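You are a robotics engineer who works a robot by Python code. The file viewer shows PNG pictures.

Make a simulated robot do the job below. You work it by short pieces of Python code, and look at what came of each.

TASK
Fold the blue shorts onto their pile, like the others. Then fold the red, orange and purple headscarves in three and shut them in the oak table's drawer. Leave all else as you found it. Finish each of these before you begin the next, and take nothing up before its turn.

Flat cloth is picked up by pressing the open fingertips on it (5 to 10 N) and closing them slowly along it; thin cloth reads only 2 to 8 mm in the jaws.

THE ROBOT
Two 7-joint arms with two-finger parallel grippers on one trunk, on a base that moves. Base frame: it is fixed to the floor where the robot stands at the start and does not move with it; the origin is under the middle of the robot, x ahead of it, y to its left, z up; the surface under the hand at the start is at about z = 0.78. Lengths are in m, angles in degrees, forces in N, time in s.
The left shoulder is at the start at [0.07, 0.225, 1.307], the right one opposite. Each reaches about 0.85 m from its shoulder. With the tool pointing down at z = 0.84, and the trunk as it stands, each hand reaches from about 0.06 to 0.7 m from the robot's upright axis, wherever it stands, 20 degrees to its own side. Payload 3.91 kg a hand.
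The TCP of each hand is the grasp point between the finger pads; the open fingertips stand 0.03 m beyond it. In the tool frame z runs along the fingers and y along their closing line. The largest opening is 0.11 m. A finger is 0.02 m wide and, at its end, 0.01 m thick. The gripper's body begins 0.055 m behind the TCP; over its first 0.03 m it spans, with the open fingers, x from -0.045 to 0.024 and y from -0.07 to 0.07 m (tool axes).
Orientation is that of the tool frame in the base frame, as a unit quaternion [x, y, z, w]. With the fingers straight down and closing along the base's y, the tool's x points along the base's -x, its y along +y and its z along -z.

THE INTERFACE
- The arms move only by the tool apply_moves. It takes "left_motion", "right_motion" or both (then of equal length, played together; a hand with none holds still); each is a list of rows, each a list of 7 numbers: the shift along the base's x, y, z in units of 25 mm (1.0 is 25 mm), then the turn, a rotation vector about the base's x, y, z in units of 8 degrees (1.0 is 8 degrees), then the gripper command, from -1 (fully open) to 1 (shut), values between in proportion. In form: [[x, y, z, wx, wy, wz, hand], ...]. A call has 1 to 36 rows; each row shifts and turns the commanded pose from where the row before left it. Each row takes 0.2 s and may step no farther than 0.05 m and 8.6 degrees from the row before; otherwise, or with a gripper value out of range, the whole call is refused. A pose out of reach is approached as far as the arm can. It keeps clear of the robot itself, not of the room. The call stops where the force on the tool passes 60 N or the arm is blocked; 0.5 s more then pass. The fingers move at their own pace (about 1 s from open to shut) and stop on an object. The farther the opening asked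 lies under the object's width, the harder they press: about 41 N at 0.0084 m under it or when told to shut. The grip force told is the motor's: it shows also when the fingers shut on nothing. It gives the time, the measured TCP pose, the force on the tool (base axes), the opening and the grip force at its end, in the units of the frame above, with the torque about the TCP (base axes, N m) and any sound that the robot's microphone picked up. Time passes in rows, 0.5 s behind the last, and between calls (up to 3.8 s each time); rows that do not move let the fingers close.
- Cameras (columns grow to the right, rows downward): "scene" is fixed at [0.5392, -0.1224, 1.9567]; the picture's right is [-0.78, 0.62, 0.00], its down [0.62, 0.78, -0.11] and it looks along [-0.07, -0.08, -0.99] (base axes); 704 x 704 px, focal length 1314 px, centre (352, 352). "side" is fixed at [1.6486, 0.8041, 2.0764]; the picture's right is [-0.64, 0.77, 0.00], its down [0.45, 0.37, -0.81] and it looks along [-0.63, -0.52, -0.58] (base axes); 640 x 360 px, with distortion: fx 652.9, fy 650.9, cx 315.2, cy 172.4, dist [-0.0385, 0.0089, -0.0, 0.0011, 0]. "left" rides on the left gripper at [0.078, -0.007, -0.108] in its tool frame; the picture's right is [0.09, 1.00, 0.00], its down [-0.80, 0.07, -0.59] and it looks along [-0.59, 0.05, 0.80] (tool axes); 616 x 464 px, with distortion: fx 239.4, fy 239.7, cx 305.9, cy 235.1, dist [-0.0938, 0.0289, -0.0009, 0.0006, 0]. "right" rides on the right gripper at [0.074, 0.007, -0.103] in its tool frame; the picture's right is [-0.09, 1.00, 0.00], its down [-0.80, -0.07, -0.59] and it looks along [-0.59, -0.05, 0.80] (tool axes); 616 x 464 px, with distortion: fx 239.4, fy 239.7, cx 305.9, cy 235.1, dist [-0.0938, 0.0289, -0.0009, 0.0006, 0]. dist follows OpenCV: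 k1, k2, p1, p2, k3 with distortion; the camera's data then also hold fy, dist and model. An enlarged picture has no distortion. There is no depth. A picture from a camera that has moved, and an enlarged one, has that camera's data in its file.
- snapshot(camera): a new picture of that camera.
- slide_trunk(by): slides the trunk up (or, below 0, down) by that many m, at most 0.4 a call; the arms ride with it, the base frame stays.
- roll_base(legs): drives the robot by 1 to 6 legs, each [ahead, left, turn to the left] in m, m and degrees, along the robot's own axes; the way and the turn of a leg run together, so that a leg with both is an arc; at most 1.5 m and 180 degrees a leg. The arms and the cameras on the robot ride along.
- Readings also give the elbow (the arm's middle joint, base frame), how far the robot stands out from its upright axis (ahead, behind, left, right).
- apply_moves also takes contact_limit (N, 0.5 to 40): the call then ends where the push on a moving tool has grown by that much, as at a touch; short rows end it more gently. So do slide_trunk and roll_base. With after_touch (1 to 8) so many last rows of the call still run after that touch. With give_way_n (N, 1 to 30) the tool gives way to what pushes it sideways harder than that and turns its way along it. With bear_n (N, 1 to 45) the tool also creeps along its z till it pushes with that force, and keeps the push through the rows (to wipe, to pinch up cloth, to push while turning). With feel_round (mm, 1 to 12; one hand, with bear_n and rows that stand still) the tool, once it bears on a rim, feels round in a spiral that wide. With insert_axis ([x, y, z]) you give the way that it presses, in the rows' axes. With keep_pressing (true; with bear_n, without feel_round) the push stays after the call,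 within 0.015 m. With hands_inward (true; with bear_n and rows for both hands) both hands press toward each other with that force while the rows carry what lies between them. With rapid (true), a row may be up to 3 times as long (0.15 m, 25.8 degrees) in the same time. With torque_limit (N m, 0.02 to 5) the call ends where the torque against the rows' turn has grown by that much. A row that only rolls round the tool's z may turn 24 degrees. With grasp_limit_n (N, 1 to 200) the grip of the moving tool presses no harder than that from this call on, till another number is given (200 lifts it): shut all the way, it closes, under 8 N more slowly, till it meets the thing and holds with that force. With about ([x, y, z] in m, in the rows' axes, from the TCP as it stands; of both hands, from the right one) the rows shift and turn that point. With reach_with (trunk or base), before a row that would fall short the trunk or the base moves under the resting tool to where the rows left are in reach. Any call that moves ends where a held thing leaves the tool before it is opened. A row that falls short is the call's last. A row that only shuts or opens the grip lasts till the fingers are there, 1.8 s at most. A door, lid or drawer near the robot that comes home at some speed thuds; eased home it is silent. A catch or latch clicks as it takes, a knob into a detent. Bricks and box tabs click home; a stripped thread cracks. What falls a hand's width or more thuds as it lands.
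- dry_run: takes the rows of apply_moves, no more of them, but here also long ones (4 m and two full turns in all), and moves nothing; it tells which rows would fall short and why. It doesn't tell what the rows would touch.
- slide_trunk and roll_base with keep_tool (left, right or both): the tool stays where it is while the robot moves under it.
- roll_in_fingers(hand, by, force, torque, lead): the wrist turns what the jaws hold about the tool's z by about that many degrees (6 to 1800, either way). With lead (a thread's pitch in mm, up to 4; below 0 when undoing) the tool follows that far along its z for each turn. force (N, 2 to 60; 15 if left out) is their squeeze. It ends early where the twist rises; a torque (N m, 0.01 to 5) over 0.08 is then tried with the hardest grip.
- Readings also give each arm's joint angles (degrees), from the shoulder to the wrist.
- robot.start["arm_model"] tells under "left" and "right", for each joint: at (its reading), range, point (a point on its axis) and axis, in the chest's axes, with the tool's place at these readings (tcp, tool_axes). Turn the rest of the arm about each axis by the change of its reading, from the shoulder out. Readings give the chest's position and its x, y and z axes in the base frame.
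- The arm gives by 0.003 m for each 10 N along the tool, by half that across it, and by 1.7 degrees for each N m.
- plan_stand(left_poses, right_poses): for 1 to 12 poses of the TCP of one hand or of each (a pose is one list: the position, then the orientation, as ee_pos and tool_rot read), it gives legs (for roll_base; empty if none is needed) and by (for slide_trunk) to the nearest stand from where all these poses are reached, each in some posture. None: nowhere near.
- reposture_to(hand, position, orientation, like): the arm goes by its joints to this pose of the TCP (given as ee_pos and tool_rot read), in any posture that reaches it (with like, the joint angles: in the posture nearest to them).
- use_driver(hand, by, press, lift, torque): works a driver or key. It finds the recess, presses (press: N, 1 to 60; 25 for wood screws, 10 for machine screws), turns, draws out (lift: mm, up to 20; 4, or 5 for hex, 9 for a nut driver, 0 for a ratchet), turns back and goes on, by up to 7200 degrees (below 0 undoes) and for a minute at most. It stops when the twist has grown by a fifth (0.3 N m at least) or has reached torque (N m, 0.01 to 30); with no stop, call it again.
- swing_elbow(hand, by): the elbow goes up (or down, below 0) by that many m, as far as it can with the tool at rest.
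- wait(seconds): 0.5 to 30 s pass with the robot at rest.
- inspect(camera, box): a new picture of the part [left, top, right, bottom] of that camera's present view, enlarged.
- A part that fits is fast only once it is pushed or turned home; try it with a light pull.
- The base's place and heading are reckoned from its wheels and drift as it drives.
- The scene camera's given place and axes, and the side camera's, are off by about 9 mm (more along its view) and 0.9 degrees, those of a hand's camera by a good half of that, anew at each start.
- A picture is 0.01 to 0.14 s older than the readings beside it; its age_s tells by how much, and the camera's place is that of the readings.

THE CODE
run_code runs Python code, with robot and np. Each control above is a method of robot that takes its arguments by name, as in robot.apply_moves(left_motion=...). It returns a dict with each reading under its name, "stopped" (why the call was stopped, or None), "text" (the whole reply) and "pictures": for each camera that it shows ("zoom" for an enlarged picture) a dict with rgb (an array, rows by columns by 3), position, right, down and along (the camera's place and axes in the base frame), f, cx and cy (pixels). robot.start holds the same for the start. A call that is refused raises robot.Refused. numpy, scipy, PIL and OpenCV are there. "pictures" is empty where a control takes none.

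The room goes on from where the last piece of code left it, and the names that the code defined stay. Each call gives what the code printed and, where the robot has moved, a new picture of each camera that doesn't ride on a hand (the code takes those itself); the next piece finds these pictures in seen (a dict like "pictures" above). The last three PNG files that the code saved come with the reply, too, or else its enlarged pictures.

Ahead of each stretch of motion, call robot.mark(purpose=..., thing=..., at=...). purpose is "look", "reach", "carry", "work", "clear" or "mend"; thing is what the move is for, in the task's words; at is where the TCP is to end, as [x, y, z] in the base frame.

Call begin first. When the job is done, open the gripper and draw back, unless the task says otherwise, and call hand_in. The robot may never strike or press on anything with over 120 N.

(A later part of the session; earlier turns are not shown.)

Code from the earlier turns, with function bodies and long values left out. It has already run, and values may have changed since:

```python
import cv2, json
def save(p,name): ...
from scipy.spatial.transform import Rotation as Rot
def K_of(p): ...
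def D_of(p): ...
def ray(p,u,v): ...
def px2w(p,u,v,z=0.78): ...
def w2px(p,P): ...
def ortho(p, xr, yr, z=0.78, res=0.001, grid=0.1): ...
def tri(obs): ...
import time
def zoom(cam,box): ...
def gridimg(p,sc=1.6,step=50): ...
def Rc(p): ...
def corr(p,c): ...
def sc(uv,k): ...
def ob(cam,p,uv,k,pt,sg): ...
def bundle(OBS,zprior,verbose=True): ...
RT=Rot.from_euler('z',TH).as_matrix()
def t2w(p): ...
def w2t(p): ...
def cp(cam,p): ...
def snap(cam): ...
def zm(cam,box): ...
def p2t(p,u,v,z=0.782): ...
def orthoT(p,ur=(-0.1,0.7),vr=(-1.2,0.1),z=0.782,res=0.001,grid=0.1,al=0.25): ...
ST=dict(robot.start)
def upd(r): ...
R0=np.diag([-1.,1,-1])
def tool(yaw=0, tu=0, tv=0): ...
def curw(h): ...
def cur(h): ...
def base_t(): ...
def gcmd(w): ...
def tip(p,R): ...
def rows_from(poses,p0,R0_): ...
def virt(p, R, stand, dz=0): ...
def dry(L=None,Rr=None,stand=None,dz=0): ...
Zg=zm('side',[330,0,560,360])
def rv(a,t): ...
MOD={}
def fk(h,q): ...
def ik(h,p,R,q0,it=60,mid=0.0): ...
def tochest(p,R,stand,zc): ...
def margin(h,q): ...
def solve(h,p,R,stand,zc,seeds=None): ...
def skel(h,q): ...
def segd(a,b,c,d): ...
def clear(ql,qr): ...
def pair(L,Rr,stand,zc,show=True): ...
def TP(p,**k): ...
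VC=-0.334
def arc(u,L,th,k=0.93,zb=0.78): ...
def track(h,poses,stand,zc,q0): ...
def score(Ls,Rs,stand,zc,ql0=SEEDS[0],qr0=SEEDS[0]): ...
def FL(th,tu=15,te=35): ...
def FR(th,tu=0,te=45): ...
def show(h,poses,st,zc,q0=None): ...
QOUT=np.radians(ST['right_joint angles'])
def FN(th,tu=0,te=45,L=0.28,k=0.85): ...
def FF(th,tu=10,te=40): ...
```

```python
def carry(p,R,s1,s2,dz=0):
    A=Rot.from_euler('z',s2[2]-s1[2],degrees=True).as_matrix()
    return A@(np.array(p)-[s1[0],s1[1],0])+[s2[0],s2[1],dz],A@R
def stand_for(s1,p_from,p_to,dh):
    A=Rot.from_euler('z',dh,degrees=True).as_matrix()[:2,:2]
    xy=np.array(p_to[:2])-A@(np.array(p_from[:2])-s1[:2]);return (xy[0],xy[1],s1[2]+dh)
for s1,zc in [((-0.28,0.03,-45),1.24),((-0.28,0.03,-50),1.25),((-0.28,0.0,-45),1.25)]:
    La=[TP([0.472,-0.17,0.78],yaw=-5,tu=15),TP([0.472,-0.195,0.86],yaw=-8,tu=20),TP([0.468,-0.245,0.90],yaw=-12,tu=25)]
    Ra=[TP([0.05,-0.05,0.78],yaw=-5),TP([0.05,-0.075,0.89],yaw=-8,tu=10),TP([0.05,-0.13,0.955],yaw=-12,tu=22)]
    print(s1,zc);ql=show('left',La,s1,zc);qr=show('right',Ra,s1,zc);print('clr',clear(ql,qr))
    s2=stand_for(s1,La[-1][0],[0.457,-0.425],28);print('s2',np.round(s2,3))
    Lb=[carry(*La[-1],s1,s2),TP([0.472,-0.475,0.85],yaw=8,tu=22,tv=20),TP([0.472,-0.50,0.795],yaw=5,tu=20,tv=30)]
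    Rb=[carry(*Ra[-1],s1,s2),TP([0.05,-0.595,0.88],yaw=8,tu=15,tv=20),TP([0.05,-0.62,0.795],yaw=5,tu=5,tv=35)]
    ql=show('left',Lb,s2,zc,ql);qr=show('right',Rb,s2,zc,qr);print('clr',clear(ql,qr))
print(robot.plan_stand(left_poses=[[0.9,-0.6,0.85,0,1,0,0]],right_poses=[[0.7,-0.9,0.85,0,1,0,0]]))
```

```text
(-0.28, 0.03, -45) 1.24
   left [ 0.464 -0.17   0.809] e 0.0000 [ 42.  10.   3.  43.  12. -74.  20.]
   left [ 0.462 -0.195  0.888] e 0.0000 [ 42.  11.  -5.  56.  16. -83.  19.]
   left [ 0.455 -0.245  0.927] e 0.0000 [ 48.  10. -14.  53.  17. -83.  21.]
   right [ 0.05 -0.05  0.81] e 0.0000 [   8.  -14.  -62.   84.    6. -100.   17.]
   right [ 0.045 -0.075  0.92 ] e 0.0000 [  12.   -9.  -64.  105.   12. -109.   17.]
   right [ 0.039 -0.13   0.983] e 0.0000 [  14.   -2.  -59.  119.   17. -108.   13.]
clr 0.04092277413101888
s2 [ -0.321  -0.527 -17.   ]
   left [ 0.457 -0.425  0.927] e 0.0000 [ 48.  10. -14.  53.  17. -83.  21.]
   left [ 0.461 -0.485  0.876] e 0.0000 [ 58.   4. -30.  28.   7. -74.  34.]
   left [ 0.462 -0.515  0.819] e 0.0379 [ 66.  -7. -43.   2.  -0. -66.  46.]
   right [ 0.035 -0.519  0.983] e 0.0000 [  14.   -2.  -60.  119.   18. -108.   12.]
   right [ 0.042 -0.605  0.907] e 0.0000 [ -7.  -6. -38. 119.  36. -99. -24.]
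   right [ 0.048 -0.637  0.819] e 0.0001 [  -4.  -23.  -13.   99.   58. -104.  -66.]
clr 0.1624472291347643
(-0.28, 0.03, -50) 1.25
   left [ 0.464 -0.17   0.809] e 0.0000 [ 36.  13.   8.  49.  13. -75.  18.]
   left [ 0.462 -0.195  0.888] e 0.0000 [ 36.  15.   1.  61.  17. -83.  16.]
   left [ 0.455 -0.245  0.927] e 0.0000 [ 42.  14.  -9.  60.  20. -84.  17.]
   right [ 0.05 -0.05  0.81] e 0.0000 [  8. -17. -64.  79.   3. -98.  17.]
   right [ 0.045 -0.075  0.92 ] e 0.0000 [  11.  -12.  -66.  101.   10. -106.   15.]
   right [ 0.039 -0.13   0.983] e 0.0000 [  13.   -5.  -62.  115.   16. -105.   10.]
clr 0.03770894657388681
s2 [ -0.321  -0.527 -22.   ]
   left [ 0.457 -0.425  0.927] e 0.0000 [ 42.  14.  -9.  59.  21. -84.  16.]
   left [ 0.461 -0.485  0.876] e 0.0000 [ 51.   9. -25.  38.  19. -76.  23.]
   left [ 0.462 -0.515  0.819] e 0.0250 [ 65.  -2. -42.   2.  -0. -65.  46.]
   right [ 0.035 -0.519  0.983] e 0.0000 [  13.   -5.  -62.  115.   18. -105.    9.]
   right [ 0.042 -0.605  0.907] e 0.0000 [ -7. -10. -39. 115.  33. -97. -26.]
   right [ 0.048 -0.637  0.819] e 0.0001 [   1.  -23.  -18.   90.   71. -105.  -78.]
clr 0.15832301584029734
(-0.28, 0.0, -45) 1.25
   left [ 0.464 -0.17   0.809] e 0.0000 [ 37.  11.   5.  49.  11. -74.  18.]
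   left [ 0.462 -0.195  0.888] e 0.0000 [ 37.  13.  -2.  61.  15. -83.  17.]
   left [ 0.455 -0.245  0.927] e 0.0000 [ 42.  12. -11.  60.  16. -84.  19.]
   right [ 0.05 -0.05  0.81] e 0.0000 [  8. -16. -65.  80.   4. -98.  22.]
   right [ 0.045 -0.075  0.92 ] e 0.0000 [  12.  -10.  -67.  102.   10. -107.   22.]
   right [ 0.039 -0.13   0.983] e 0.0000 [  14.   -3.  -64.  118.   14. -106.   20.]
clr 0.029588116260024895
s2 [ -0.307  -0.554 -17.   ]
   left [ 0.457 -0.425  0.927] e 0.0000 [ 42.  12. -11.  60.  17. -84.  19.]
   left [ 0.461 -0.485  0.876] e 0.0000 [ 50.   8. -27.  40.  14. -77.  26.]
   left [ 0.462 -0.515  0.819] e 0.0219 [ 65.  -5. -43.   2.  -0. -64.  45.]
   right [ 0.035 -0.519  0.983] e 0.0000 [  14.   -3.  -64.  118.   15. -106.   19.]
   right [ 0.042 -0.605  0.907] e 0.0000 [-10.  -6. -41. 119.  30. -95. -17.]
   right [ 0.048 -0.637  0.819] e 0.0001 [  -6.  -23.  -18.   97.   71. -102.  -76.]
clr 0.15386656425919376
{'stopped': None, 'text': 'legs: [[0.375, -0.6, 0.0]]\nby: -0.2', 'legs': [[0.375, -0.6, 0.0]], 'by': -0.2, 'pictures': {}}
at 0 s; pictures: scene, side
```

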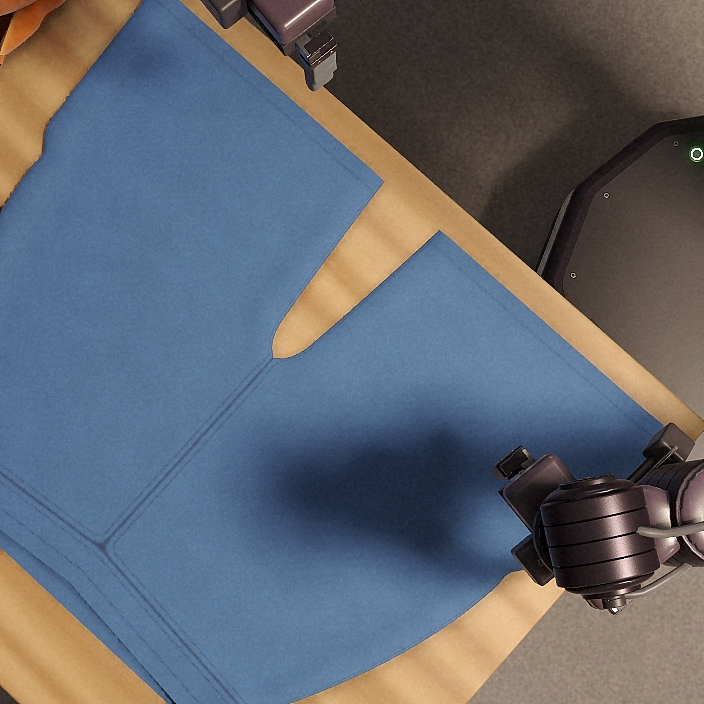

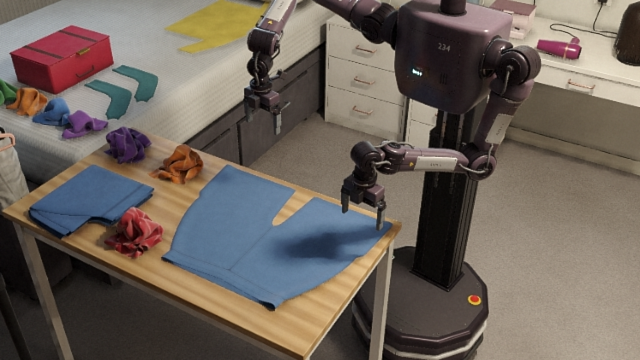

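```python
from scipy.interpolate import PchipInterpolator
GW={'left':0.11,'right':0.11}
def plan(L=None,Rr=None,v=0.04,w=7.0,nmin=1,start=None):
    # keys: (pos,R,width) in table coordinates; returns dense poses for each hand
    K={h:k for h,k in(('left',L),('right',Rr)) if k is not None};n=len(next(iter(K.values())))
    F={};seg=np.zeros(n)
    for h,k in K.items():
        p0,R0_=cur(h) if start is None else start[h][:2];ks=[(p0,R0_,GW[h] if start is None else start[h][2])]+list(k);F[h]=ks
        for i in range(n):
            seg[i]=max(seg[i],np.linalg.norm(np.array(ks[i+1][0])-ks[i][0])/v,np.degrees(Rot.from_matrix(ks[i+1][1]@ks[i][1].T).magnitude())/w,0.3)
    T=np.r_[0,np.cumsum(seg)];N=max(nmin,int(np.ceil(T[-1]*1.08+1)))
    while True:
        sp=np.ones(N)
        if N>=4: sp[0]=sp[-1]=0.5
        ts=np.cumsum(sp)/sp.sum()*T[-1];out={};ok=True
        for h,ks in F.items():
            P=PchipInterpolator(T,np.array([k[0] for k in ks],float))(ts);W=np.interp(ts,T,[k[2] for k in ks]);Rs=[]
            for t in ts:
                i=min(np.searchsorted(T,t,side='right')-1,n-1);a=(t-T[i])/seg[i]
                Rs.append(Rot.from_rotvec(a*Rot.from_matrix(ks[i+1][1]@ks[i][1].T).as_rotvec()).as_matrix()@ks[i][1])
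            out[h]=list(zip(P,Rs,W));r=np.array(rows_from(out[h],ks[0][0],ks[0][1]))
            if np.linalg.norm(r[:,:3],axis=1).max()>1.97 or np.linalg.norm(r[:,3:6],axis=1).max()>1.06: ok=False
        if ok: return out
        N+=1
def brief(r):
    print('t',r.get('time'),'stopped:',r.get('stopped'))
    for h in('left','right'):
        p,R=cur(h);print(' ',h,'tip',(p+0.03*R[:,2]).round(4),'z',R[:,2].round(2),'y',R[:,1].round(2),'F',ST[h+'_force'],'w',ST[h+'_width'],'gf',ST[h+'_finger_force'],'q',ST[h+'_joint angles'])
    print('  base',base_t().round(3),'chest z',ST['chest position'][2])
    extra=[k for k in r if k not in robot.start and k!='pictures']
    for k in extra: print('  ',k,':',r[k])
def go(L=None,Rr=None,v=0.04,w=7.0,nmin=1,test=False,force=False,**kw):
    out=plan(L,Rr,v,w,nmin);mo={h+'_motion':rows_from(ps,*cur(h)) for h,ps in out.items()}
    n=len(next(iter(mo.values())));d=robot.dry_run(**{k:m[:36] for k,m in mo.items()})
    bad='short' in d['text'] and 'would fall short' in d['text']
    if test or (bad and not force): print('rows',n,'DRY:',d['text']);return None
    for i in range(0,n,36):
        r=upd(robot.apply_moves(**{k:m[i:i+36] for k,m in mo.items()},**kw))
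        if r['stopped']: break
    for h in out: GW[h]=out[h][-1][2]
    brief(r);return r
def K(p,w,**k): R=tool(**k);return (tip(p,R),R,w)
def leg_to(st,arc=True):
    b=base_t();dh=st[2]-b[2];d=Rot.from_euler('z',-b[2],degrees=True).as_matrix()[:2,:2]@(np.array(st[:2])-b[:2])
    if arc and abs(dh)>0.1:
        a=np.radians(dh);d=Rot.from_euler('z',-a/2).as_matrix()[:2,:2]@d*(a/2)/np.sin(a/2)
    return [float(d[0]),float(d[1]),float(dh)]
def mark(purpose,thing,p): robot.mark(purpose=purpose,thing=thing,at=[float(x) for x in t2w(p)])
mark('reach','blue shorts',[0.46,-0.165,0.81])
lg=leg_to((-0.287,-0.02,-45));print(lg)
r=upd(robot.roll_base(legs=[lg]));brief(r)
r=upd(robot.slide_trunk(by=-0.065));brief(r)
go([K([0.25,-0.22,0.87],0.08,yaw=-25,tu=8),K([0.468,-0.16,0.83],0.045,yaw=-3,tu=15)],[K([-0.08,-0.3,0.95],0.08,yaw=-25),K([0.05,-0.045,0.83],0.045,yaw=-3)],test=True)
```

```text
[0.002475548321837109, -0.04215712255233755, -35.224996665494274]
t 2.2 stopped: None
  left tip [ 0.028  -0.3351  0.8862] z [ 0.  0. -1.] y [0.7  0.71 0.  ] F [0.5, -1.6, 1.6] w 0.11 gf 0.0 q [11.4, -5.1, -32.7, 95.2, 6.0, -107.6, 27.3]
  right tip [-0.3343 -0.6026  0.9917] z [-0.  0. -1.] y [ 0.71  0.71 -0.  ] F [-0.1, -0.8, -0.1] w 0.11 gf 0.0 q [-14.5, 106.9, -1.3, 111.5, -68.8, 9.3, 115.3]
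  base [-2.8500e-01 -2.3000e-02 -4.4775e+01] chest z 1.3071
t 3.5 stopped: None
  left tip [ 0.0273 -0.3355  0.8219] z [-0.  0. -1.] y [0.7  0.71 0.  ] F [-0.5, -0.5, 2.7] w 0.11 gf 0.2 q [11.4, -5.1, -32.8, 95.2, 6.1, -107.6, 27.2]
  right tip [-0.3351 -0.6022  0.9269] z [-0.  0. -1.] y [ 0.71  0.71 -0.  ] F [1.7, -0.1, -2.1] w 0.11 gf 0.0 q [-14.3, 106.9, -1.5, 111.5, -68.9, 9.2, 115.2]
  base [-2.8500e-01 -2.3000e-02 -4.4775e+01] chest z 1.2422
rows 21 DRY: right hand would fall short: row 11, 12, 13, 14, 15, 16, 17, 18, 19, 20, 21 (row 11: joint 1, 2 at its end (1 is at the shoulder); short by 0.031 m and 2.0 degrees; no clear posture reaches the last pose from here; it does with the base 0.0 m ahead and 0.1 to the left and the trunk moved by 0.15; with reach_with the robot looks for a place from which the rows are in reach)
at 4 s; pictures: scene, side
```

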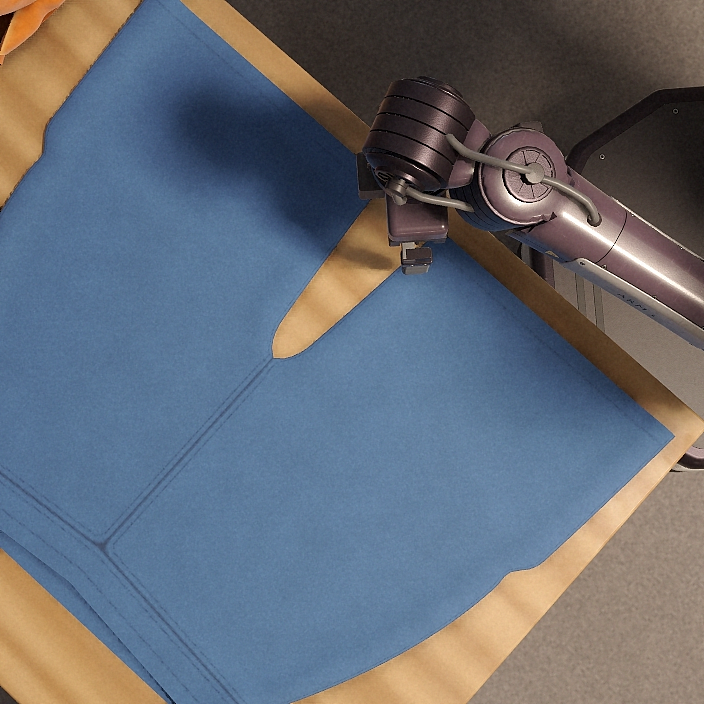

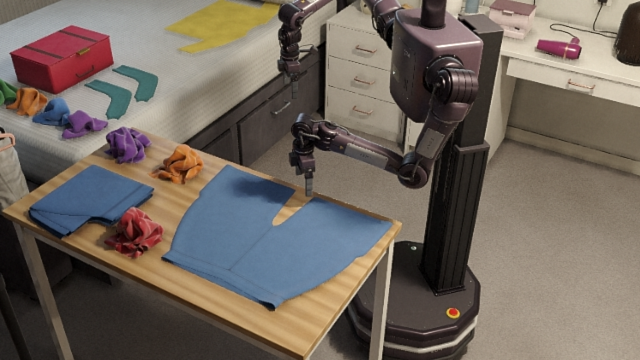

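```python
def wpose(p,R): return [float(x) for x in t2w(p)]+[float(x) for x in Rot.from_matrix(RT@R).as_quat()]
def pstand(L=None,Rr=None):
    kw={}
    if L: kw['left_poses']=[wpose(k[0],k[1]) for k in L]
    if Rr: kw['right_poses']=[wpose(k[0],k[1]) for k in Rr]
    return robot.plan_stand(**kw)['text'].replace('\n',' ')
for p,k in [([0.05,-0.045,0.83],{}),([0.05,-0.045,0.78],{}),([0.05,-0.045,0.78],dict(tu=15)),([0.05,-0.045,0.78],dict(tv=15)),([0.05,-0.075,0.89],dict(tu=10)),([0.05,-0.13,0.955],dict(tu=22)),([0.05,-0.13,0.955],dict(tu=22,tv=15)),([0.05,-0.13,0.83],{}),([0.05,-0.2,0.83],{})]:
    print(p,k,pstand(Rr=[K(p,0,yaw=-3,**k)]))
print(pstand(L=[K([0.468,-0.16,0.78],0,yaw=-3,tu=15)],Rr=[K([0.05,-0.045,0.78],0,yaw=-3)]))
zc=ST['chest position'][2]
for q in solve('right',*TP([0.05,-0.045,0.78],yaw=-3),base_t(),zc): print(np.degrees(q).round(),fk('right',q)[2][3].round(3))
```

```text
[0.05, -0.045, 0.83] {} legs: [[-0.075, 0.075, 0.0]] by: -0.2
[0.05, -0.045, 0.78] {} legs: [[-0.075, 0.15, 0.0]] by: 0.1
[0.05, -0.045, 0.78] {'tu': 15} legs: [[0.0, 0.0, 15.0]] by: 0.1
[0.05, -0.045, 0.78] {'tv': 15} legs: [] by: -0.2
[0.05, -0.075, 0.89] {'tu': 10} legs: [[-0.075, 0.0, 0.0]] by: -0.1
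[0.05, -0.13, 0.955] {'tu': 22} legs: [] by: -0.1
[0.05, -0.13, 0.955] {'tu': 22, 'tv': 15} legs: [] by: -0.1
[0.05, -0.13, 0.83] {} legs: [] by: -0.2
[0.05, -0.2, 0.83] {} legs: [[-0.075, 0.0, 0.0]] by: -0.1
legs: [[-0.075, 0.15, 0.0], [0.0, 0.0, -15.0]] by: -0.2
[  8. -19. -67.  78.   3. -98.  23.] [ 0.113 -0.108 -0.273]
[  8. -19. -67.  78.   3. -98.  24.] [ 0.113 -0.108 -0.273]
[  9. -19. -70.  77.  14. -98.  15.] [ 0.116 -0.107 -0.273]
[ 10. -20. -74.  75.  33. -99.   1.] [ 0.121 -0.101 -0.269]
[  7. -20. -60.  76. -24. -98.  45.] [ 0.111 -0.101 -0.271]
at 4 s; pictures: scene, side
```

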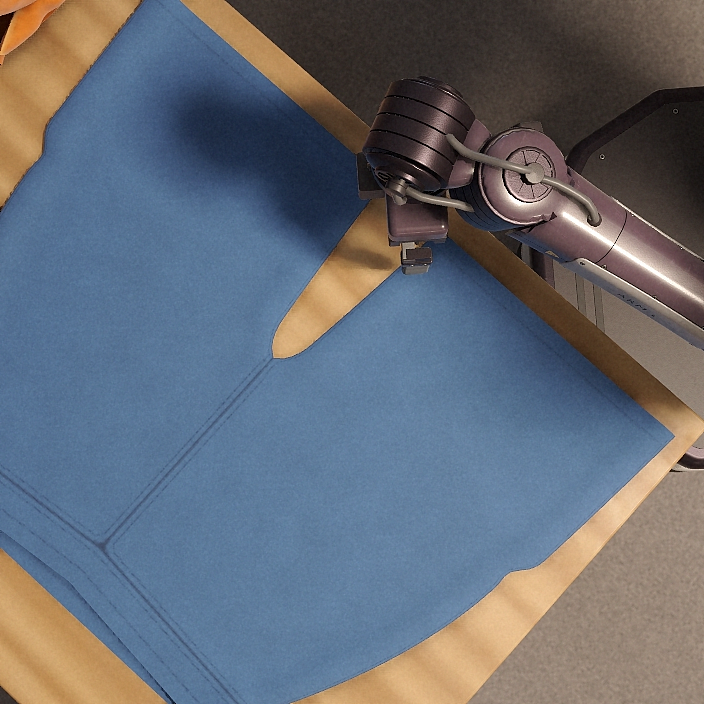

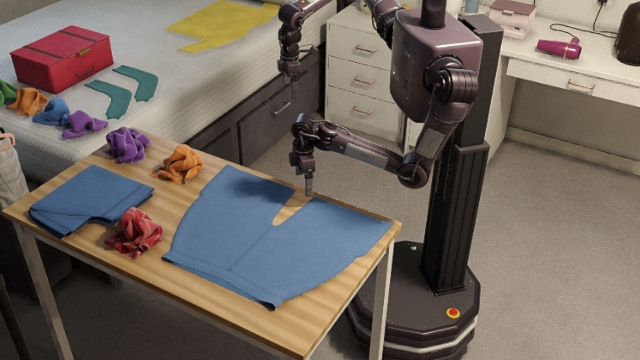

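```python
def chest2w(P,st=None):
    st=ST if st is None else st
    return np.array(st['chest position'])+np.asarray(P)@np.array(st['chest axes'])
def drawbox(p,lo,hi,f,k=2):
    im=cv2.resize(p['rgb'],None,fx=k,fy=k,interpolation=cv2.INTER_CUBIC)
    C=np.array([[x,y,z] for x in(lo[0],hi[0]) for y in(lo[1],hi[1]) for z in(lo[2],hi[2])]);uv=w2px(p,f(C))*k
    for i in range(8):
        for j in range(i):
            if bin(i^j).count('1')==1: cv2.line(im,tuple(int(a) for a in uv[i]),tuple(int(a) for a in uv[j]),(0,255,0),1)
    return im
Zh=zm('side',[340,0,540,200])
lo,hi=(-0.05,-0.15,-0.22),(0.17,0.15,0.08)
save(drawbox(Zh,lo,hi,chest2w),'a.png');save(drawbox(Zg,lo,hi,lambda P:chest2w(P,robot.start)),'b.png')
print(ST['chest position'],ST['chest axes'],ST['stands out'])
```

```text
[-0.0085, -0.0439, 1.2422] [[0.8165, -0.5773, -0.0029], [0.5773, 0.8165, 0.0021], [0.0012, -0.0034, 1.0]] [0.49, 0.26, 0.28, 0.59]
at 4 s; pictures: a.png, b.png
```

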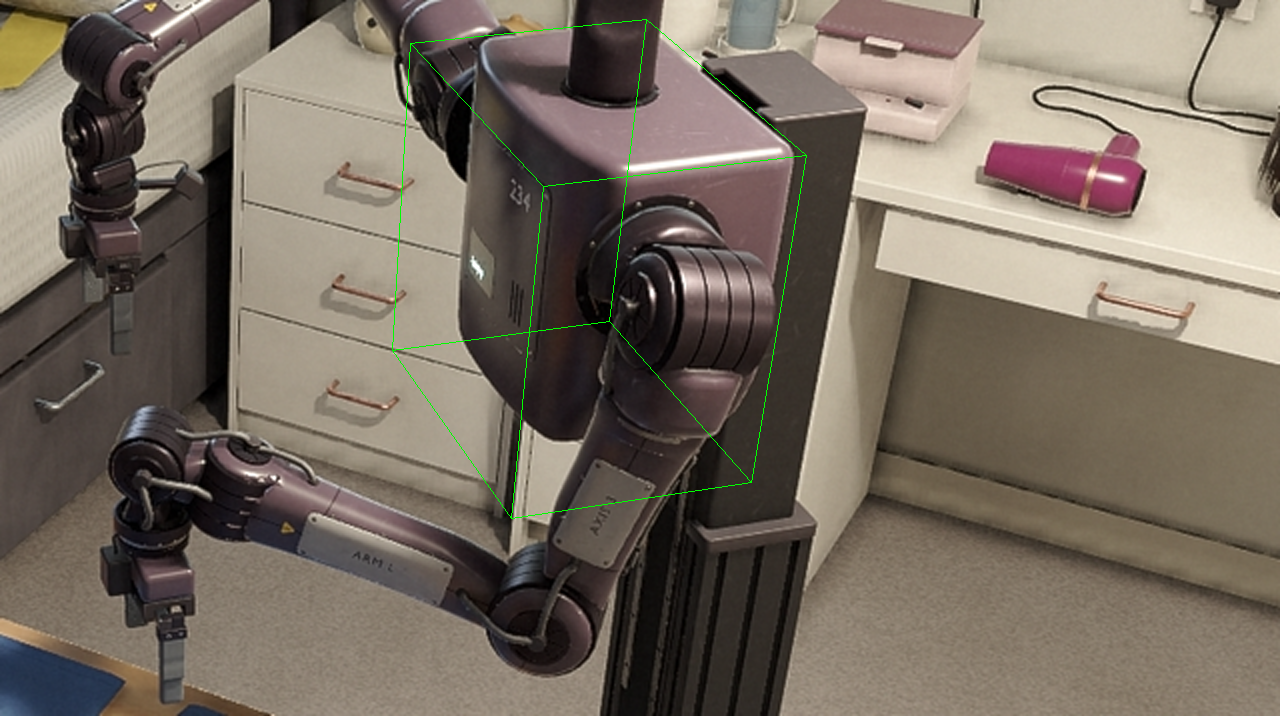

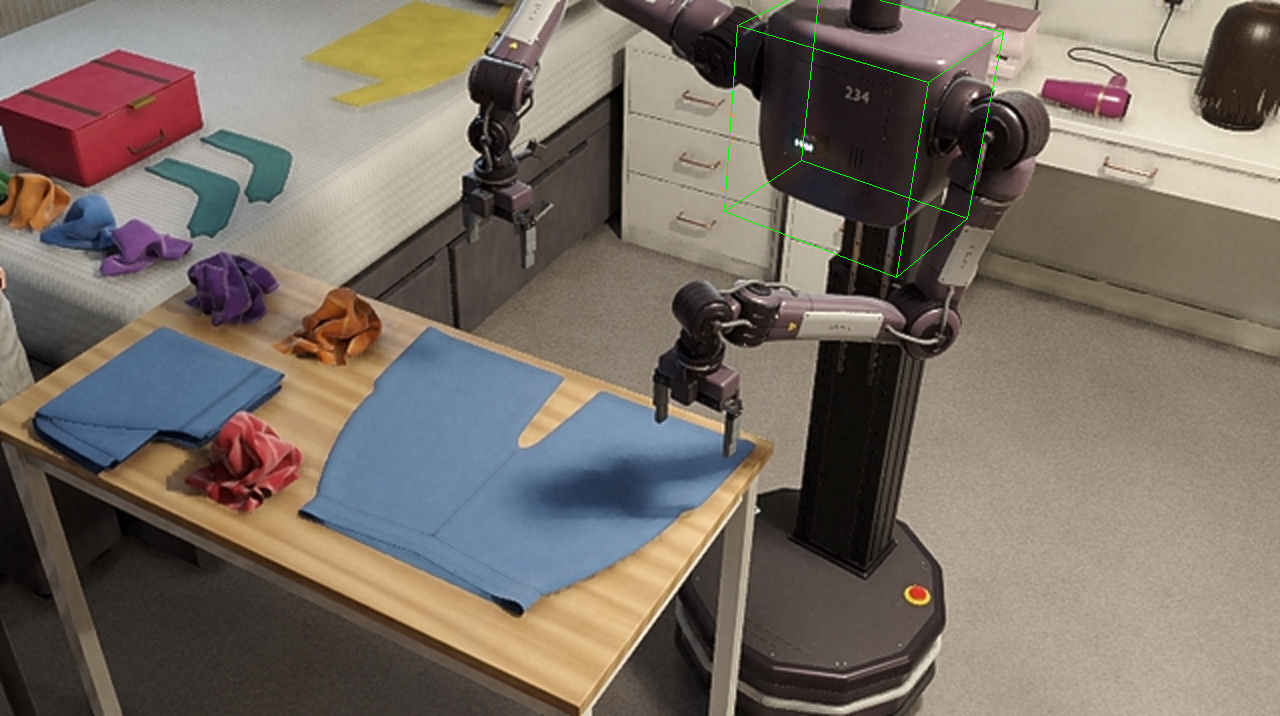

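```python
def Rax(ax,t):
    c,s_=np.cos(t),np.sin(t);M=np.zeros(t.shape+(3,3));i,j=[(1,2),(2,0),(0,1)][ax]
    M[...,ax,ax]=1;M[...,i,i]=c;M[...,j,j]=c;M[...,i,j]=-s_;M[...,j,i]=s_;return M
LO=MOD['left']['lo'];HI=MOD['left']['hi']
g6=np.radians(np.arange(-115,115.1,5));g7=np.radians(np.arange(-172,172.1,4));G6,G7=np.meshgrid(g6,g7,indexing='ij')
def boxd(P,lo=np.array([-0.2,-0.14,-0.17]),hi=np.array([0.155,0.14,0.4]),r=0.03):
    d=np.maximum(lo+r-P,P-hi+r);return np.linalg.norm(np.maximum(d,0),axis=-1)+np.minimum(d.max(-1),0)-r
def mani(h,p,R):
    sg=1 if h=='left' else -1;S=np.array([0.066,0.228 if sg>0 else -0.222,0]);G=R@R0.T;P5=p-0.19*R[:,2]
    if np.linalg.norm(P5-S)>0.663: return np.zeros((0,7)),None,np.zeros(0)
    def ev(q6,q7):
        G5=G@Rax(2,-sg*q7)@Rax(1,q6);P4=P5+0.075*G5[...,2];s5=np.einsum('...ji,...j->...i',G5,S-P4)
        ex=s5[...,0]-0.019;ez=np.hypot(s5[...,1],s5[...,2])-0.285
        return np.hypot(ex,ez)-0.3007,G5,P4,s5,ex,ez
    f=ev(G6,G7)[0];a=[];b=[]
    i,j=np.nonzero(f[:-1]*f[1:]<0);t=f[i,j]/(f[i,j]-f[i+1,j]);a.append(g6[i]+t*(g6[1]-g6[0]));b.append(g7[j])
    i,j=np.nonzero(f[:,:-1]*f[:,1:]<0);t=f[i,j]/(f[i,j]-f[i,j+1]);a.append(g6[i]);b.append(g7[j]+t*(g7[1]-g7[0]))
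    q6=np.concatenate(a);q7=np.concatenate(b)
    if len(q6)==0: return np.zeros((0,7)),None,np.zeros(0)
    f,G5,P4,s5,ex,ez=ev(q6,q7);a5=np.arctan2(s5[:,1],s5[:,2]);q4=np.arctan2(ex,ez)+np.arctan2(0.021,0.3)
    G4=G5@Rax(0,-a5);G3=G4@Rax(1,q4);E=P4+G4@np.array([0.019,0,0.285])
    b_=np.arcsin(np.clip(-G3[:,1,2],-1,1));a_=np.arctan2(G3[:,0,2],G3[:,2,2]);c_=np.arctan2(G3[:,1,0],G3[:,1,1])
    wr=lambda x:(x+np.pi)%(2*np.pi)-np.pi
    Q=np.vstack([np.stack([-a_,sg*b_,sg*c_,q4,sg*a5,q6,q7],1),np.stack([wr(-a_+np.pi),wr(np.pi-sg*b_),wr(sg*c_+np.pi),q4,sg*a5,q6,q7],1)])
    E=np.vstack([E,E]);P4=np.vstack([P4,P4]);ok=((Q>=LO)&(Q<=HI)).all(1);Q,E,P4=Q[ok],E[ok],P4[ok]
    t=np.linspace(0,1,6)[None,:,None];n=len(Q)
    pts=np.concatenate([S+(E-S)[:,None]*(0.3+0.7*t),E[:,None]+(P4-E)[:,None]*t,np.broadcast_to(np.array([P5,P5+.06*R[:,2],p-.08*R[:,2]+.05*R[:,1],p-.08*R[:,2]-.05*R[:,1],p-.108*R[:,2]+.055*R[:,0],p-0.01*R[:,2]]),(n,6,3))],1)
    return Q,pts,(boxd(pts).min(1)-0.048 if n else np.zeros(0))
def qual(Q,c):
    m=np.degrees(np.minimum(Q-LO,HI-Q));return np.minimum(m.min(1),c*500) if len(Q) else np.zeros(0)
def best(h,k,st,zc,q0=None,jump=35):
    Q,pts,c=mani(h,*tochest(k[0],k[1],st,zc))
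    if not len(Q): return None
    s_=qual(Q,c)
    if q0 is not None: s_=np.where(np.degrees(np.abs(Q-q0))[:,:6].max(1)>jump,-99,s_)
    i=s_.argmax();return s_[i],Q[i],pts[i]
def chain(h,ks,st,zc,jump=40,q0=None):
    # widest-margin sequence of postures through the key poses
    prev=None;hist=[]
    for k in ks:
        Q,pts,c=mani(h,*tochest(k[0],k[1],st,zc))
        if not len(Q): return -99,None,None
        s_=qual(Q,c)
        if prev is None:
            V=s_ if q0 is None else np.where(np.degrees(np.abs(Q-q0))[:,:6].max(1)>jump,-99,s_);bk=None
        else:
            D=np.degrees(np.abs(Q[:,None]-prev[0][None])).max(2);M=np.where(D<jump,prev[1][None]-D*0.01,-99);bk=M.argmax(1);V=np.minimum(s_,M.max(1))+0.01*s_
        prev=(Q,V);hist.append((Q,pts,bk))
    i=V.argmax();val=V[i];qs=[];ps=[]
    for Q,pts,bk in hist[::-1]:
        qs.append(Q[i]);ps.append(pts[i]);i=bk[i] if bk is not None else 0
    return val,qs[::-1],ps[::-1]
def both(L,Rr,st,zc,ql=None,qr=None,pr=False):
    a=chain('left',L,st,zc,q0=ql);b=chain('right',Rr,st,zc,q0=qr)
    if a[1] is None or b[1] is None: return a[0],b[0],-1
    c=min(np.linalg.norm(x[:,None]-y[None],axis=2).min()-0.095 for x,y in zip(a[2],b[2]))
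    if pr:
        for x,y in zip(a[1],b[1]): print('   ',np.degrees(x).round(),np.degrees(y).round())
    return a[0],b[0],c
q=np.radians(ST['left_joint angles']);x,Q_,_,_=fk('left',q);QQ,_,c=mani('left',x,Q_);i=np.abs(QQ-q).max(1).argmin();print(np.degrees(QQ[i]).round(1),c[i])
q=np.radians(ST['right_joint angles']);x,Q_,_,_=fk('right',q);QQ,_,c=mani('right',x,Q_);i=np.abs(QQ-q).max(1).argmin();print(np.degrees(QQ[i]).round(1),c[i])
La=[TP([0.468,-0.165,0.78],yaw=-3,tu=15),TP([0.468,-0.195,0.86],yaw=-8,tu=20),TP([0.466,-0.245,0.90],yaw=-12,tu=25)]
Ra=[TP([0.05,-0.05,0.78],yaw=-3,tu=8),TP([0.05,-0.075,0.88],yaw=-8,tu=15),TP([0.05,-0.13,0.945],yaw=-12,tu=22,tv=8)]
t0=time.time();res=[]
for u in (-0.285,-0.31):
 for v in (-0.023,0.02,0.06,0.1):
  for hd in (-30,-37,-45,-52):
    for zc in (1.04,1.1,1.16,1.242,1.3):
        r=both(La,Ra,(u,v,hd),zc);res.append((min(r[0],r[1],r[2]*300),u,v,hd,zc,np.round(r,3)))
for r in sorted(res,key=lambda r:-r[0])[:15]: print(r)
print([r for r in res if r[1]==-0.285 and r[2]==-0.023 and r[3]==-45]);print(time.time()-t0)
```

```text
[  11.3   -5.4  -32.3   95.2    4.8 -107.4   28. ] 0.02103115037591763
[-13.3 108.2  -3.  111.7 -67.8  10.  115.4] 0.11959384246742237
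(np.float64(10.956553717863493), -0.285, 0.1, -45, 1.16, array([27.21 , 10.957,  0.071]))
(np.float64(10.327700662842696), -0.285, 0.1, -45, 1.1, array([27.368, 10.328,  0.061]))
(np.float64(10.039135580803336), -0.285, 0.1, -45, 1.04, array([25.044, 10.039,  0.048]))
(np.float64(8.909959161415715), -0.31, 0.1, -45, 1.1, array([17.423,  8.91 ,  0.038]))
(np.float64(8.89831070365109), -0.31, 0.1, -45, 1.16, array([9.895, 8.898, 0.047]))
(np.float64(7.908854211182427), -0.285, -0.023, -30, 1.242, array([22.463,  7.909,  0.047]))
(np.float64(7.725660244848898), -0.285, 0.02, -37, 1.242, array([26.072,  7.726,  0.06 ]))
(np.float64(6.848643512980891), -0.285, 0.06, -45, 1.242, array([31.362,  6.849,  0.073]))
(np.float64(6.3643460467971344), -0.285, 0.06, -45, 1.16, array([30.522,  6.364,  0.054]))
(np.float64(6.01848325280389), -0.285, 0.1, -52, 1.242, array([33.538,  6.018,  0.073]))
(np.float64(5.7841975721202035), -0.285, 0.1, -52, 1.16, array([30.209,  5.784,  0.066]))
(np.float64(4.612421753183046), -0.31, 0.06, -45, 1.1, array([29.62 ,  4.612,  0.03 ]))
(np.float64(4.522767378218554), -0.31, 0.06, -45, 1.16, array([31.145,  4.523,  0.047]))
(np.float64(3.5028681236721297), -0.31, 0.1, -52, 1.04, array([22.618,  3.503,  0.027]))
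(np.float64(3.2920776113594785), -0.285, -0.023, -37, 1.3, array([22.296,  3.292,  0.064]))
[(-300, -0.285, -0.023, -45, 1.04, array([ 10.355, -99.   ,  -1.   ])), (np.float64(-98.99127320422222), -0.285, -0.023, -45, 1.1, array([ 1.5173e+01, -9.8991e+01,  5.6000e-02])), (np.float64(-98.96), -0.285, -0.023, -45, 1.16, array([ 2.0332e+01, -9.8960e+01, -2.5000e-02])), (np.float64(-5.099247613416166), -0.285, -0.023, -45, 1.242, array([33.937, -5.099,  0.04 ])), (np.float64(-4.282104651868485), -0.285, -0.023, -45, 1.3, array([37.102, -4.282,  0.074]))]
1.003725290298462
at 4 s; pictures: none, as the robot has not moved
```

```python
res=[]
for v in (-0.023,0.0,0.03):
  for hd in (-26,-30,-34,-38):
    for zc in (1.2,1.242):
      s1=(-0.285,v,hd);r=both(La,Ra,s1,zc)
      for dh,vf in ((28,-0.44),(25,-0.46),(22,-0.46)):
        s2=stand_for(s1,La[-1][0]+0.03*La[-1][1][:,2],[0.466,vf],dh)
        c1,c2=carry(*La[-1],s1,s2),carry(*Ra[-1],s1,s2)
        Lb=[c1,TP([0.468,-0.48,0.85],yaw=8,tu=25,tv=10),TP([0.468,-0.50,0.795],yaw=3,tu=25,tv=15)]
        Rb=[c2,TP([0.05,-0.595,0.88],yaw=8,tu=15,tv=15),TP([0.05,-0.62,0.795],yaw=3,tu=10,tv=25)]
        r2=both(Lb,Rb,s2,zc)
        res.append((round(min(r[0],r[1],r[2]*300,r2[0],r2[1]),1),s1,zc,dh,vf,np.round(s2,3),np.round(r,2),np.round(r2,2),c2[0].round(3)))
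for r in sorted(res,key=lambda r:-r[0])[:12]: print(*r)
```

```text
4.4 (-0.285, 0.0, -38) 1.242 28 -0.44 [ -0.312  -0.576 -10.   ] [30.71  4.38  0.07] [7.89 5.98 0.1 ] [ 0.037 -0.543  0.973]
2.5 (-0.285, 0.0, -38) 1.2 22 -0.46 [ -0.322  -0.514 -16.   ] [30.34  2.84  0.05] [21.42  2.5   0.08] [ 0.028 -0.517  0.973]
2.4 (-0.285, 0.0, -38) 1.2 25 -0.46 [ -0.318  -0.555 -13.   ] [30.34  2.84  0.05] [23.4   2.44  0.08] [ 0.032 -0.54   0.973]
2.3 (-0.285, 0.0, -38) 1.2 28 -0.44 [ -0.312  -0.576 -10.   ] [30.34  2.84  0.05] [22.37  2.34  0.08] [ 0.037 -0.543  0.973]
1.9 (-0.285, -0.023, -34) 1.2 22 -0.46 [ -0.313  -0.535 -12.   ] [28.54  2.45  0.05] [19.65  1.88  0.07] [ 0.028 -0.517  0.973]
1.8 (-0.285, -0.023, -34) 1.2 25 -0.46 [-0.308 -0.576 -9.   ] [28.54  2.45  0.05] [21.42  1.8   0.07] [ 0.032 -0.54   0.973]
1.3 (-0.285, -0.023, -38) 1.242 28 -0.44 [ -0.301  -0.597 -10.   ] [32.5   1.27  0.07] [23.73  4.53  0.08] [ 0.037 -0.543  0.973]
1.3 (-0.285, -0.023, -38) 1.242 25 -0.46 [ -0.308  -0.576 -13.   ] [32.5   1.27  0.07] [24.62  4.59  0.08] [ 0.032 -0.54   0.973]
1.3 (-0.285, -0.023, -38) 1.242 22 -0.46 [ -0.313  -0.535 -16.   ] [32.5   1.27  0.07] [22.15  4.68  0.08] [ 0.028 -0.517  0.973]
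1.2 (-0.285, -0.023, -34) 1.2 28 -0.44 [-0.301 -0.597 -6.   ] [28.54  2.45  0.05] [20.43  1.23  0.07] [ 0.037 -0.543  0.973]
-0.4 (-0.285, -0.023, -38) 1.2 28 -0.44 [ -0.301  -0.597 -10.   ] [ 3.143e+01 -4.200e-01  3.000e-02] [26.58  1.94  0.06] [ 0.037 -0.543  0.973]
-0.4 (-0.285, -0.023, -38) 1.2 25 -0.46 [ -0.308  -0.576 -13.   ] [ 3.143e+01 -4.200e-01  3.000e-02] [27.51  1.98  0.06] [ 0.032 -0.54   0.973]
at 4 s; pictures: none, as the robot has not moved
```

```python
UN,UF=0.08,0.465
La=[TP([UF,-0.162,0.78],yaw=-3,tu=12),TP([UF,-0.192,0.86],yaw=-8,tu=18),TP([UF-.002,-0.245,0.90],yaw=-12,tu=22)]
Ra=[TP([UN,-0.05,0.78],yaw=-3,tu=8),TP([UN,-0.078,0.88],yaw=-8,tu=16),TP([UN+.002,-0.135,0.945],yaw=-12,tu=25,tv=8)]
res=[]
for v in (-0.023,0.0,0.03):
  for hd in (-30,-33,-36,-39,-44.8):
    for zc in (1.242,):
      s1=(-0.285,v,hd);r=both(La,Ra,s1,zc)
      for dh,vf in ((28,-0.44),(25,-0.45),(22,-0.45)):
        s2=stand_for(s1,La[-1][0]+0.03*La[-1][1][:,2],[UF,vf],dh)
        c1,c2=carry(*La[-1],s1,s2),carry(*Ra[-1],s1,s2)
        Lb=[c1,TP([UF,-0.48,0.85],yaw=8,tu=25,tv=10),TP([UF,-0.50,0.795],yaw=3,tu=22,tv=15)]
        Rb=[c2,TP([UN,-0.595,0.88],yaw=8,tu=20,tv=15),TP([UN,-0.62,0.795],yaw=3,tu=12,tv=25)]
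        r2=both(Lb,Rb,s2,zc)
        res.append((round(min(r[0],r[1],r[2]*300,r2[0],r2[1]),1),s1,zc,dh,vf,np.round(s2,3),np.round(r,2),np.round(r2,2),c2[0].round(3)))
for r in sorted(res,key=lambda r:-r[0])[:12]: print(*r)
print([r for r in res if r[1]==(-0.285,-0.023,-44.8)])
```

```text
0.7 (-0.285, -0.023, -36) 1.242 28 -0.44 [-0.3   -0.595 -8.   ] [29.94  0.73  0.03] [16.89  8.1   0.07] [ 0.068 -0.531  0.972]
0.4 (-0.285, 0.03, -44.8) 1.242 28 -0.44 [ -0.325  -0.548 -16.8  ] [33.72  0.45  0.05] [12.05 18.88  0.09] [ 0.068 -0.531  0.972]
-2.6 (-0.285, -0.023, -39) 1.242 28 -0.44 [ -0.3    -0.595 -11.   ] [ 3.22e+01 -2.60e+00  3.00e-02] [23.9   9.86  0.06] [ 0.068 -0.531  0.972]
-2.6 (-0.285, -0.023, -39) 1.242 25 -0.45 [ -0.307  -0.565 -14.   ] [ 3.22e+01 -2.60e+00  3.00e-02] [23.42  9.95  0.06] [ 0.063 -0.52   0.972]
-2.6 (-0.285, -0.023, -39) 1.242 22 -0.45 [ -0.312  -0.524 -17.   ] [ 3.22e+01 -2.60e+00  3.00e-02] [19.73 10.    0.06] [ 0.06  -0.499  0.972]
-5.0 (-0.285, 0.0, -44.8) 1.242 28 -0.44 [ -0.31   -0.575 -16.8  ] [34.89 -5.01  0.04] [28.52 16.24  0.06] [ 0.068 -0.531  0.972]
-5.0 (-0.285, 0.0, -44.8) 1.242 25 -0.45 [ -0.316  -0.544 -19.8  ] [34.89 -5.01  0.04] [28.12 16.3   0.06] [ 0.063 -0.52   0.972]
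-5.0 (-0.285, 0.0, -44.8) 1.242 22 -0.45 [ -0.32   -0.503 -22.8  ] [34.89 -5.01  0.04] [25.77 16.34  0.06] [ 0.06  -0.499  0.972]
-12.6 (-0.285, -0.023, -44.8) 1.242 28 -0.44 [ -0.3    -0.595 -16.8  ] [ 3.251e+01 -1.256e+01  2.000e-02] [32.39 12.17  0.05] [ 0.068 -0.531  0.972]
-12.6 (-0.285, -0.023, -44.8) 1.242 25 -0.45 [ -0.307  -0.565 -19.8  ] [ 3.251e+01 -1.256e+01  2.000e-02] [32.09 12.21  0.05] [ 0.063 -0.52   0.972]
-12.6 (-0.285, -0.023, -44.8) 1.242 22 -0.45 [ -0.312  -0.524 -22.8  ] [ 3.251e+01 -1.256e+01  2.000e-02] [30.85 12.28  0.05] [ 0.06  -0.499  0.972]
-99 (-0.285, -0.023, -30) 1.242 28 -0.44 [-0.3   -0.595 -2.   ] [16.6   2.35  0.03] [-99.     4.24  -1.  ] [ 0.068 -0.531  0.972]
[(np.float64(-12.6), (-0.285, -0.023, -44.8), 1.242, 28, -0.44, array([ -0.3  ,  -0.595, -16.8  ]), array([ 3.251e+01, -1.256e+01,  2.000e-02]), array([32.39, 12.17,  0.05]), array([ 0.068, -0.531,  0.972])), (np.float64(-12.6), (-0.285, -0.023, -44.8), 1.242, 25, -0.45, array([ -0.307,  -0.565, -19.8  ]), array([ 3.251e+01, -1.256e+01,  2.000e-02]), array([32.09, 12.21,  0.05]), array([ 0.063, -0.52 ,  0.972])), (np.float64(-12.6), (-0.285, -0.023, -44.8), 1.242, 22, -0.45, array([ -0.312,  -0.524, -22.8  ]), array([ 3.251e+01, -1.256e+01,  2.000e-02]), array([30.85, 12.28,  0.05]), array([ 0.06 , -0.499,  0.972]))]
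at 4 s; pictures: none, as the robot has not moved
```

```python
UF=0.465
names_=['v1','hd','UN','vfa','tuf','tun0','tun1','tvn1','hn','dh','vf','tufe','tune','tvfe','tvne','vna']
lo_=np.array([-0.023,-52,0.05,-0.26,15,0,10,-10,0.14,20,-0.47,15,0,10,15,-0.16]);hi_=np.array([0.12,-28,0.08,-0.21,30,15,30,20,0.18,32,-0.41,32,25,30,35,-0.10])
def build(x):
    d=dict(zip(names_,x));s1=(-0.285,d['v1'],d['hd']);UN=d['UN']
    hf=min(0.125,np.sqrt(0.155**2-(d['vfa']-VC)**2))
    La=[TP([UF,-0.162,0.78],yaw=-3,tu=12),TP([UF,-0.188,0.855],yaw=-8,tu=18),TP([UF-.002,d['vfa'],0.78+hf],yaw=-12,tu=d['tuf'])]
    Ra=[TP([UN,-0.05,0.78],yaw=-3,tu=d['tun0']),TP([UN,-0.075,0.875],yaw=-8,tu=(d['tun0']+d['tun1'])/2,tv=d['tvn1']/2),TP([UN+.002,d['vna'],0.78+d['hn']],yaw=-12,tu=d['tun1'],tv=d['tvn1'])]
    s2=stand_for(s1,La[-1][0]+0.03*La[-1][1][:,2],[UF,d['vf']],d['dh'])
    Lb=[carry(*La[-1],s1,s2),TP([UF,-0.48,0.85],yaw=8,tu=d['tufe'],tv=d['tvfe']/2),TP([UF,-0.50,0.795],yaw=3,tu=d['tufe'],tv=d['tvfe'])]
    Rb=[carry(*Ra[-1],s1,s2),TP([UN,-0.595,0.875],yaw=8,tu=(d['tun1']+d['tune'])/2,tv=d['tvne']*.6),TP([UN,-0.62,0.795],yaw=3,tu=d['tune'],tv=d['tvne'])]
    return s1,s2,La,Ra,Lb,Rb
def ev_(x,pr=False):
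    s1,s2,La,Ra,Lb,Rb=build(x);r=both(La,Ra,s1,1.242,pr=pr);r2=both(Lb,Rb,s2,1.242,pr=pr)
    if pr: print(np.round(s1,3),np.round(s2,3),np.round(r,3),np.round(r2,3),Rb[0][0].round(3))
    return min(r[0]*.7,r[1],r[2]*300,r2[0]*.7,r2[1],r2[2]*300)
def opt(f,lo,hi,n=900,x0=None,seed=0):
    rng=np.random.default_rng(seed);bx=(lo+hi)/2 if x0 is None else np.array(x0,float);bv=f(bx)
    for i in range(n):
        x=lo+(hi-lo)*rng.random(len(lo)) if i<n//5 and x0 is None else np.clip(bx+(hi-lo)*rng.normal(size=len(lo))*0.2*(rng.random(len(lo))<0.35),lo,hi)
        v=f(x)
        if v>=bv: bx,bv=x,v
    return bx,bv
t0=time.time();bx,bv=opt(ev_,lo_,hi_,1200);print(bv,dict(zip(names_,bx.round(3).tolist())),time.time()-t0);ev_(bx,True)
```

```text
13.381583430086616 {'v1': 0.094, 'hd': -47.425, 'UN': 0.05, 'vfa': -0.224, 'tuf': 15.0, 'tun0': 15.0, 'tun1': 28.076, 'tvn1': 18.432, 'hn': 0.14, 'dh': 32.0, 'vf': -0.47, 'tufe': 23.831, 'tune': 25.0, 'tvfe': 10.0, 'tvne': 35.0, 'vna': -0.126} 18.569331407546997
    [ 56.  11.  -1.  21.   1. -68.  36.] [ 59.  -2. -95.  88. -70. -40. 127.]
    [ 52.  14.  -9.  40. -16. -78.  52.] [ 79.  10. -99. 107. -60. -22. 140.]
    [ 63.   9.  -9.  26.  -8. -78.  40.] [  86.   27. -101.  113.  -46.  -10.  135.]
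    [ 63.   8.  -7.  27.   0. -78.  32.] [ 79.  27. -94. 113. -51. -12. 132.]
    [ 49.  13. -11.  44. -15. -69.  40.] [ 67.  22. -93. 116. -53. -42. 140.]
    [ 55.   7. -19.  25.  -1. -59.  28.] [ 49.  37. -93. 108. -23. -25. 110.]
[ -0.285   0.094 -47.425] [ -0.338  -0.596 -15.425] [19.342 13.382  0.095] [23.122 28.803  0.112] [ 0.057 -0.619  0.945]
at 4 s; pictures: none, as the robot has not moved
```

```python
names_=['v1','hd','UN','vfa','tuf','tun0','tun1','tvn1','hn','dh','vf','tufe','tune','tvfe','tvne','vna','zc']
lo_=np.array([-0.023,-52,0.05,-0.26,15,0,0,-5,0.15,20,-0.45,15,0,15,20,-0.16,1.12]);hi_=np.array([0.12,-28,0.07,-0.22,28,12,28,25,0.19,32,-0.41,30,22,30,40,-0.10,1.243])
def ev_(x,pr=False):
    s1,s2,La,Ra,Lb,Rb=build(x[:-1]);zc=x[-1]
    dist=lambda k:np.hypot((k[0]+.03*k[1][:,2])[1]-VC,(k[0]+.03*k[1][:,2])[2]-.78)
    ex=max(dist(Lb[0])-0.158,dist(Rb[0])-0.278,dist(Ra[-1])-0.28,0)
    r=both(La,Ra,s1,zc,pr=pr);r2=both(Lb,Rb,s2,zc,pr=pr)
    if pr: print(np.round(s1,3),np.round(s2,3),np.round(r,3),np.round(r2,3),Rb[0][0].round(3),ex)
    return min(r[0]*.7,r[1],r[2]*300,r2[0]*.7,r2[1],r2[2]*300)-ex*1000
def build_(x): return build(x[:-1])
for fix in (False,True):
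    l2,h2=lo_.copy(),hi_.copy()
    if fix: l2[0]=h2[0]=-0.023
    bx,bv=opt(ev_,l2,h2,1800,seed=1);print(bv,dict(zip(names_,bx.round(3).tolist())));ev_(bx,True)
    if not fix: bx1=bx
```

```text
15.355400359706817 {'v1': 0.112, 'hd': -43.085, 'UN': 0.05, 'vfa': -0.22, 'tuf': 23.935, 'tun0': 12.0, 'tun1': 16.057, 'tvn1': 23.197, 'hn': 0.152, 'dh': 29.046, 'vf': -0.45, 'tufe': 30.0, 'tune': 15.179, 'tvfe': 15.0, 'tvne': 40.0, 'vna': -0.106, 'zc': 1.141}
    [ 62.   6.  -5.  28.   1. -80.  36.] [  92.   -1. -105.  102.  -69.  -12.  152.]
    [ 64.   8. -11.  36. -13. -86.  48.] [ 99.  15. -96. 111. -66.   3. 152.]
    [ 70.   7. -19.  31. -25. -82.  60.] [ 99.  27. -91. 111. -62.  15. 148.]
    [ 71.   7. -20.  29. -29. -81.  64.] [ 99.  27. -91. 111. -62.  15. 148.]
    [ 64.  11. -29.  41. -37. -70.  72.] [ 95.  37. -97. 122. -57.  -6. 152.]
    [ 67.   3. -41.  25. -22. -65.  61.] [ 75.  51. -99. 116. -35.   0. 131.]
[ -0.285   0.112 -43.085] [ -0.35   -0.523 -14.039] [26.034 15.355  0.072] [22.188 20.267  0.104] [ 0.049 -0.564  0.959] 0
10.646402401307144 {'v1': -0.023, 'hd': -29.937, 'UN': 0.06, 'vfa': -0.221, 'tuf': 25.276, 'tun0': 12.0, 'tun1': 23.323, 'tvn1': 13.721, 'hn': 0.152, 'dh': 26.043, 'vf': -0.438, 'tufe': 30.0, 'tune': 12.606, 'tvfe': 15.0, 'tvne': 40.0, 'vna': -0.16, 'zc': 1.243}
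    [ 58.   1.  -6.  18.   1. -65.  28.] [  8.  -2. -65.  95.   2. -91.  36.]
    [ 53.   6. -15.  40. -19. -76.  48.] [  7.   1. -62. 113.  22. -97.  20.]
    [ 52.   5. -22.  47. -12. -77.  44.] [   8.    5.  -53.  124.   57. -104.  -16.]
    [ 66.   9. -42.  33. -51. -61.  88.] [ 78.  28. -89. 123. -68. -25. 159.]
    [ 59.  11. -49.  42. -40. -55.  84.] [ 65.  39. -91. 127. -56. -37. 148.]
    [ 58.  -1. -51.  24. -17. -55.  61.] [ 44.  53. -87. 115. -28. -15. 118.]
[-2.8500e-01 -2.3000e-02 -2.9937e+01] [-0.294 -0.588 -3.894] [15.838 10.646  0.048] [17.503 12.669  0.129] [ 0.07  -0.57   0.958] 0
at 4 s; pictures: none, as the robot has not moved
```

```python
def roll(st,**kw):
    r=upd(robot.roll_base(legs=[leg_to(s_) for s_ in [st]],**kw));brief(r);return r
def trunk(by,**kw):
    r=upd(robot.slide_trunk(by=float(by),**kw));brief(r);return r
def repost(h,k,like=None):
    wp=wpose(k[0],k[1]);kw={} if like is None else dict(like=[float(a) for a in like])
    r=upd(robot.reposture_to(hand=h,position=wp[:3],orientation=wp[3:],**kw));brief(r);return r
mark('reach','blue shorts',[0.46,-0.16,0.81])
roll((-0.285,0.10,-44))
go([K([0.25,-0.19,0.90],0.08,yaw=-25,tu=8),K([0.465,-0.16,0.92],0.045,yaw=-3,tu=14)])
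kR=K([0.052,-0.045,0.92],0.11,yaw=-3,tu=10)
b=best('right',kR,base_t(),ST['chest position'][2],q0=np.radians([92,5,-100,102,-65,-10,150]));print(b[0],np.degrees(b[1]).round())
```

```text
t 5.4 stopped: None
  left tip [ 0.0308 -0.2064  0.8212] z [ 0.  0. -1.] y [0.69 0.72 0.  ] F [0.1, -1.7, 1.0] w 0.11 gf 0.0 q [11.5, -5.1, -32.8, 95.0, 6.1, -107.5, 27.2]
  right tip [-0.3276 -0.4787  0.9262] z [-0.  0. -1.] y [0.7  0.72 0.  ] F [-0.2, 0.9, -2.0] w 0.11 gf 0.0 q [-14.7, 106.9, -1.3, 111.4, -68.8, 9.2, 115.2]
  base [ -0.288   0.102 -43.775] chest z 1.2422
t 8.5 stopped: None
  left tip [ 0.4648 -0.16    0.9197] z [ 0.24  0.   -0.97] y [0.05 1.   0.01] F [-0.2, -2.7, 0.2] w 0.045 gf 0.0 q [55.2, 8.9, -4.5, 45.3, 5.1, -89.7, 31.9]
  right tip [-0.3273 -0.479   0.9261] z [-0.  0. -1.] y [0.69 0.72 0.  ] F [0.7, 0.6, -1.9] w 0.11 gf 0.0 q [-13.7, 106.6, -2.0, 111.5, -68.9, 9.1, 114.9]
  base [ -0.288   0.102 -43.775] chest z 1.2421
   left joints allow a turn about the tool's z of : [270.0, -190.0]
11.557626333936497 [ 100.   -6. -104.  101.  -69.   -2.  156.]
at 9 s; pictures: scene, side
```

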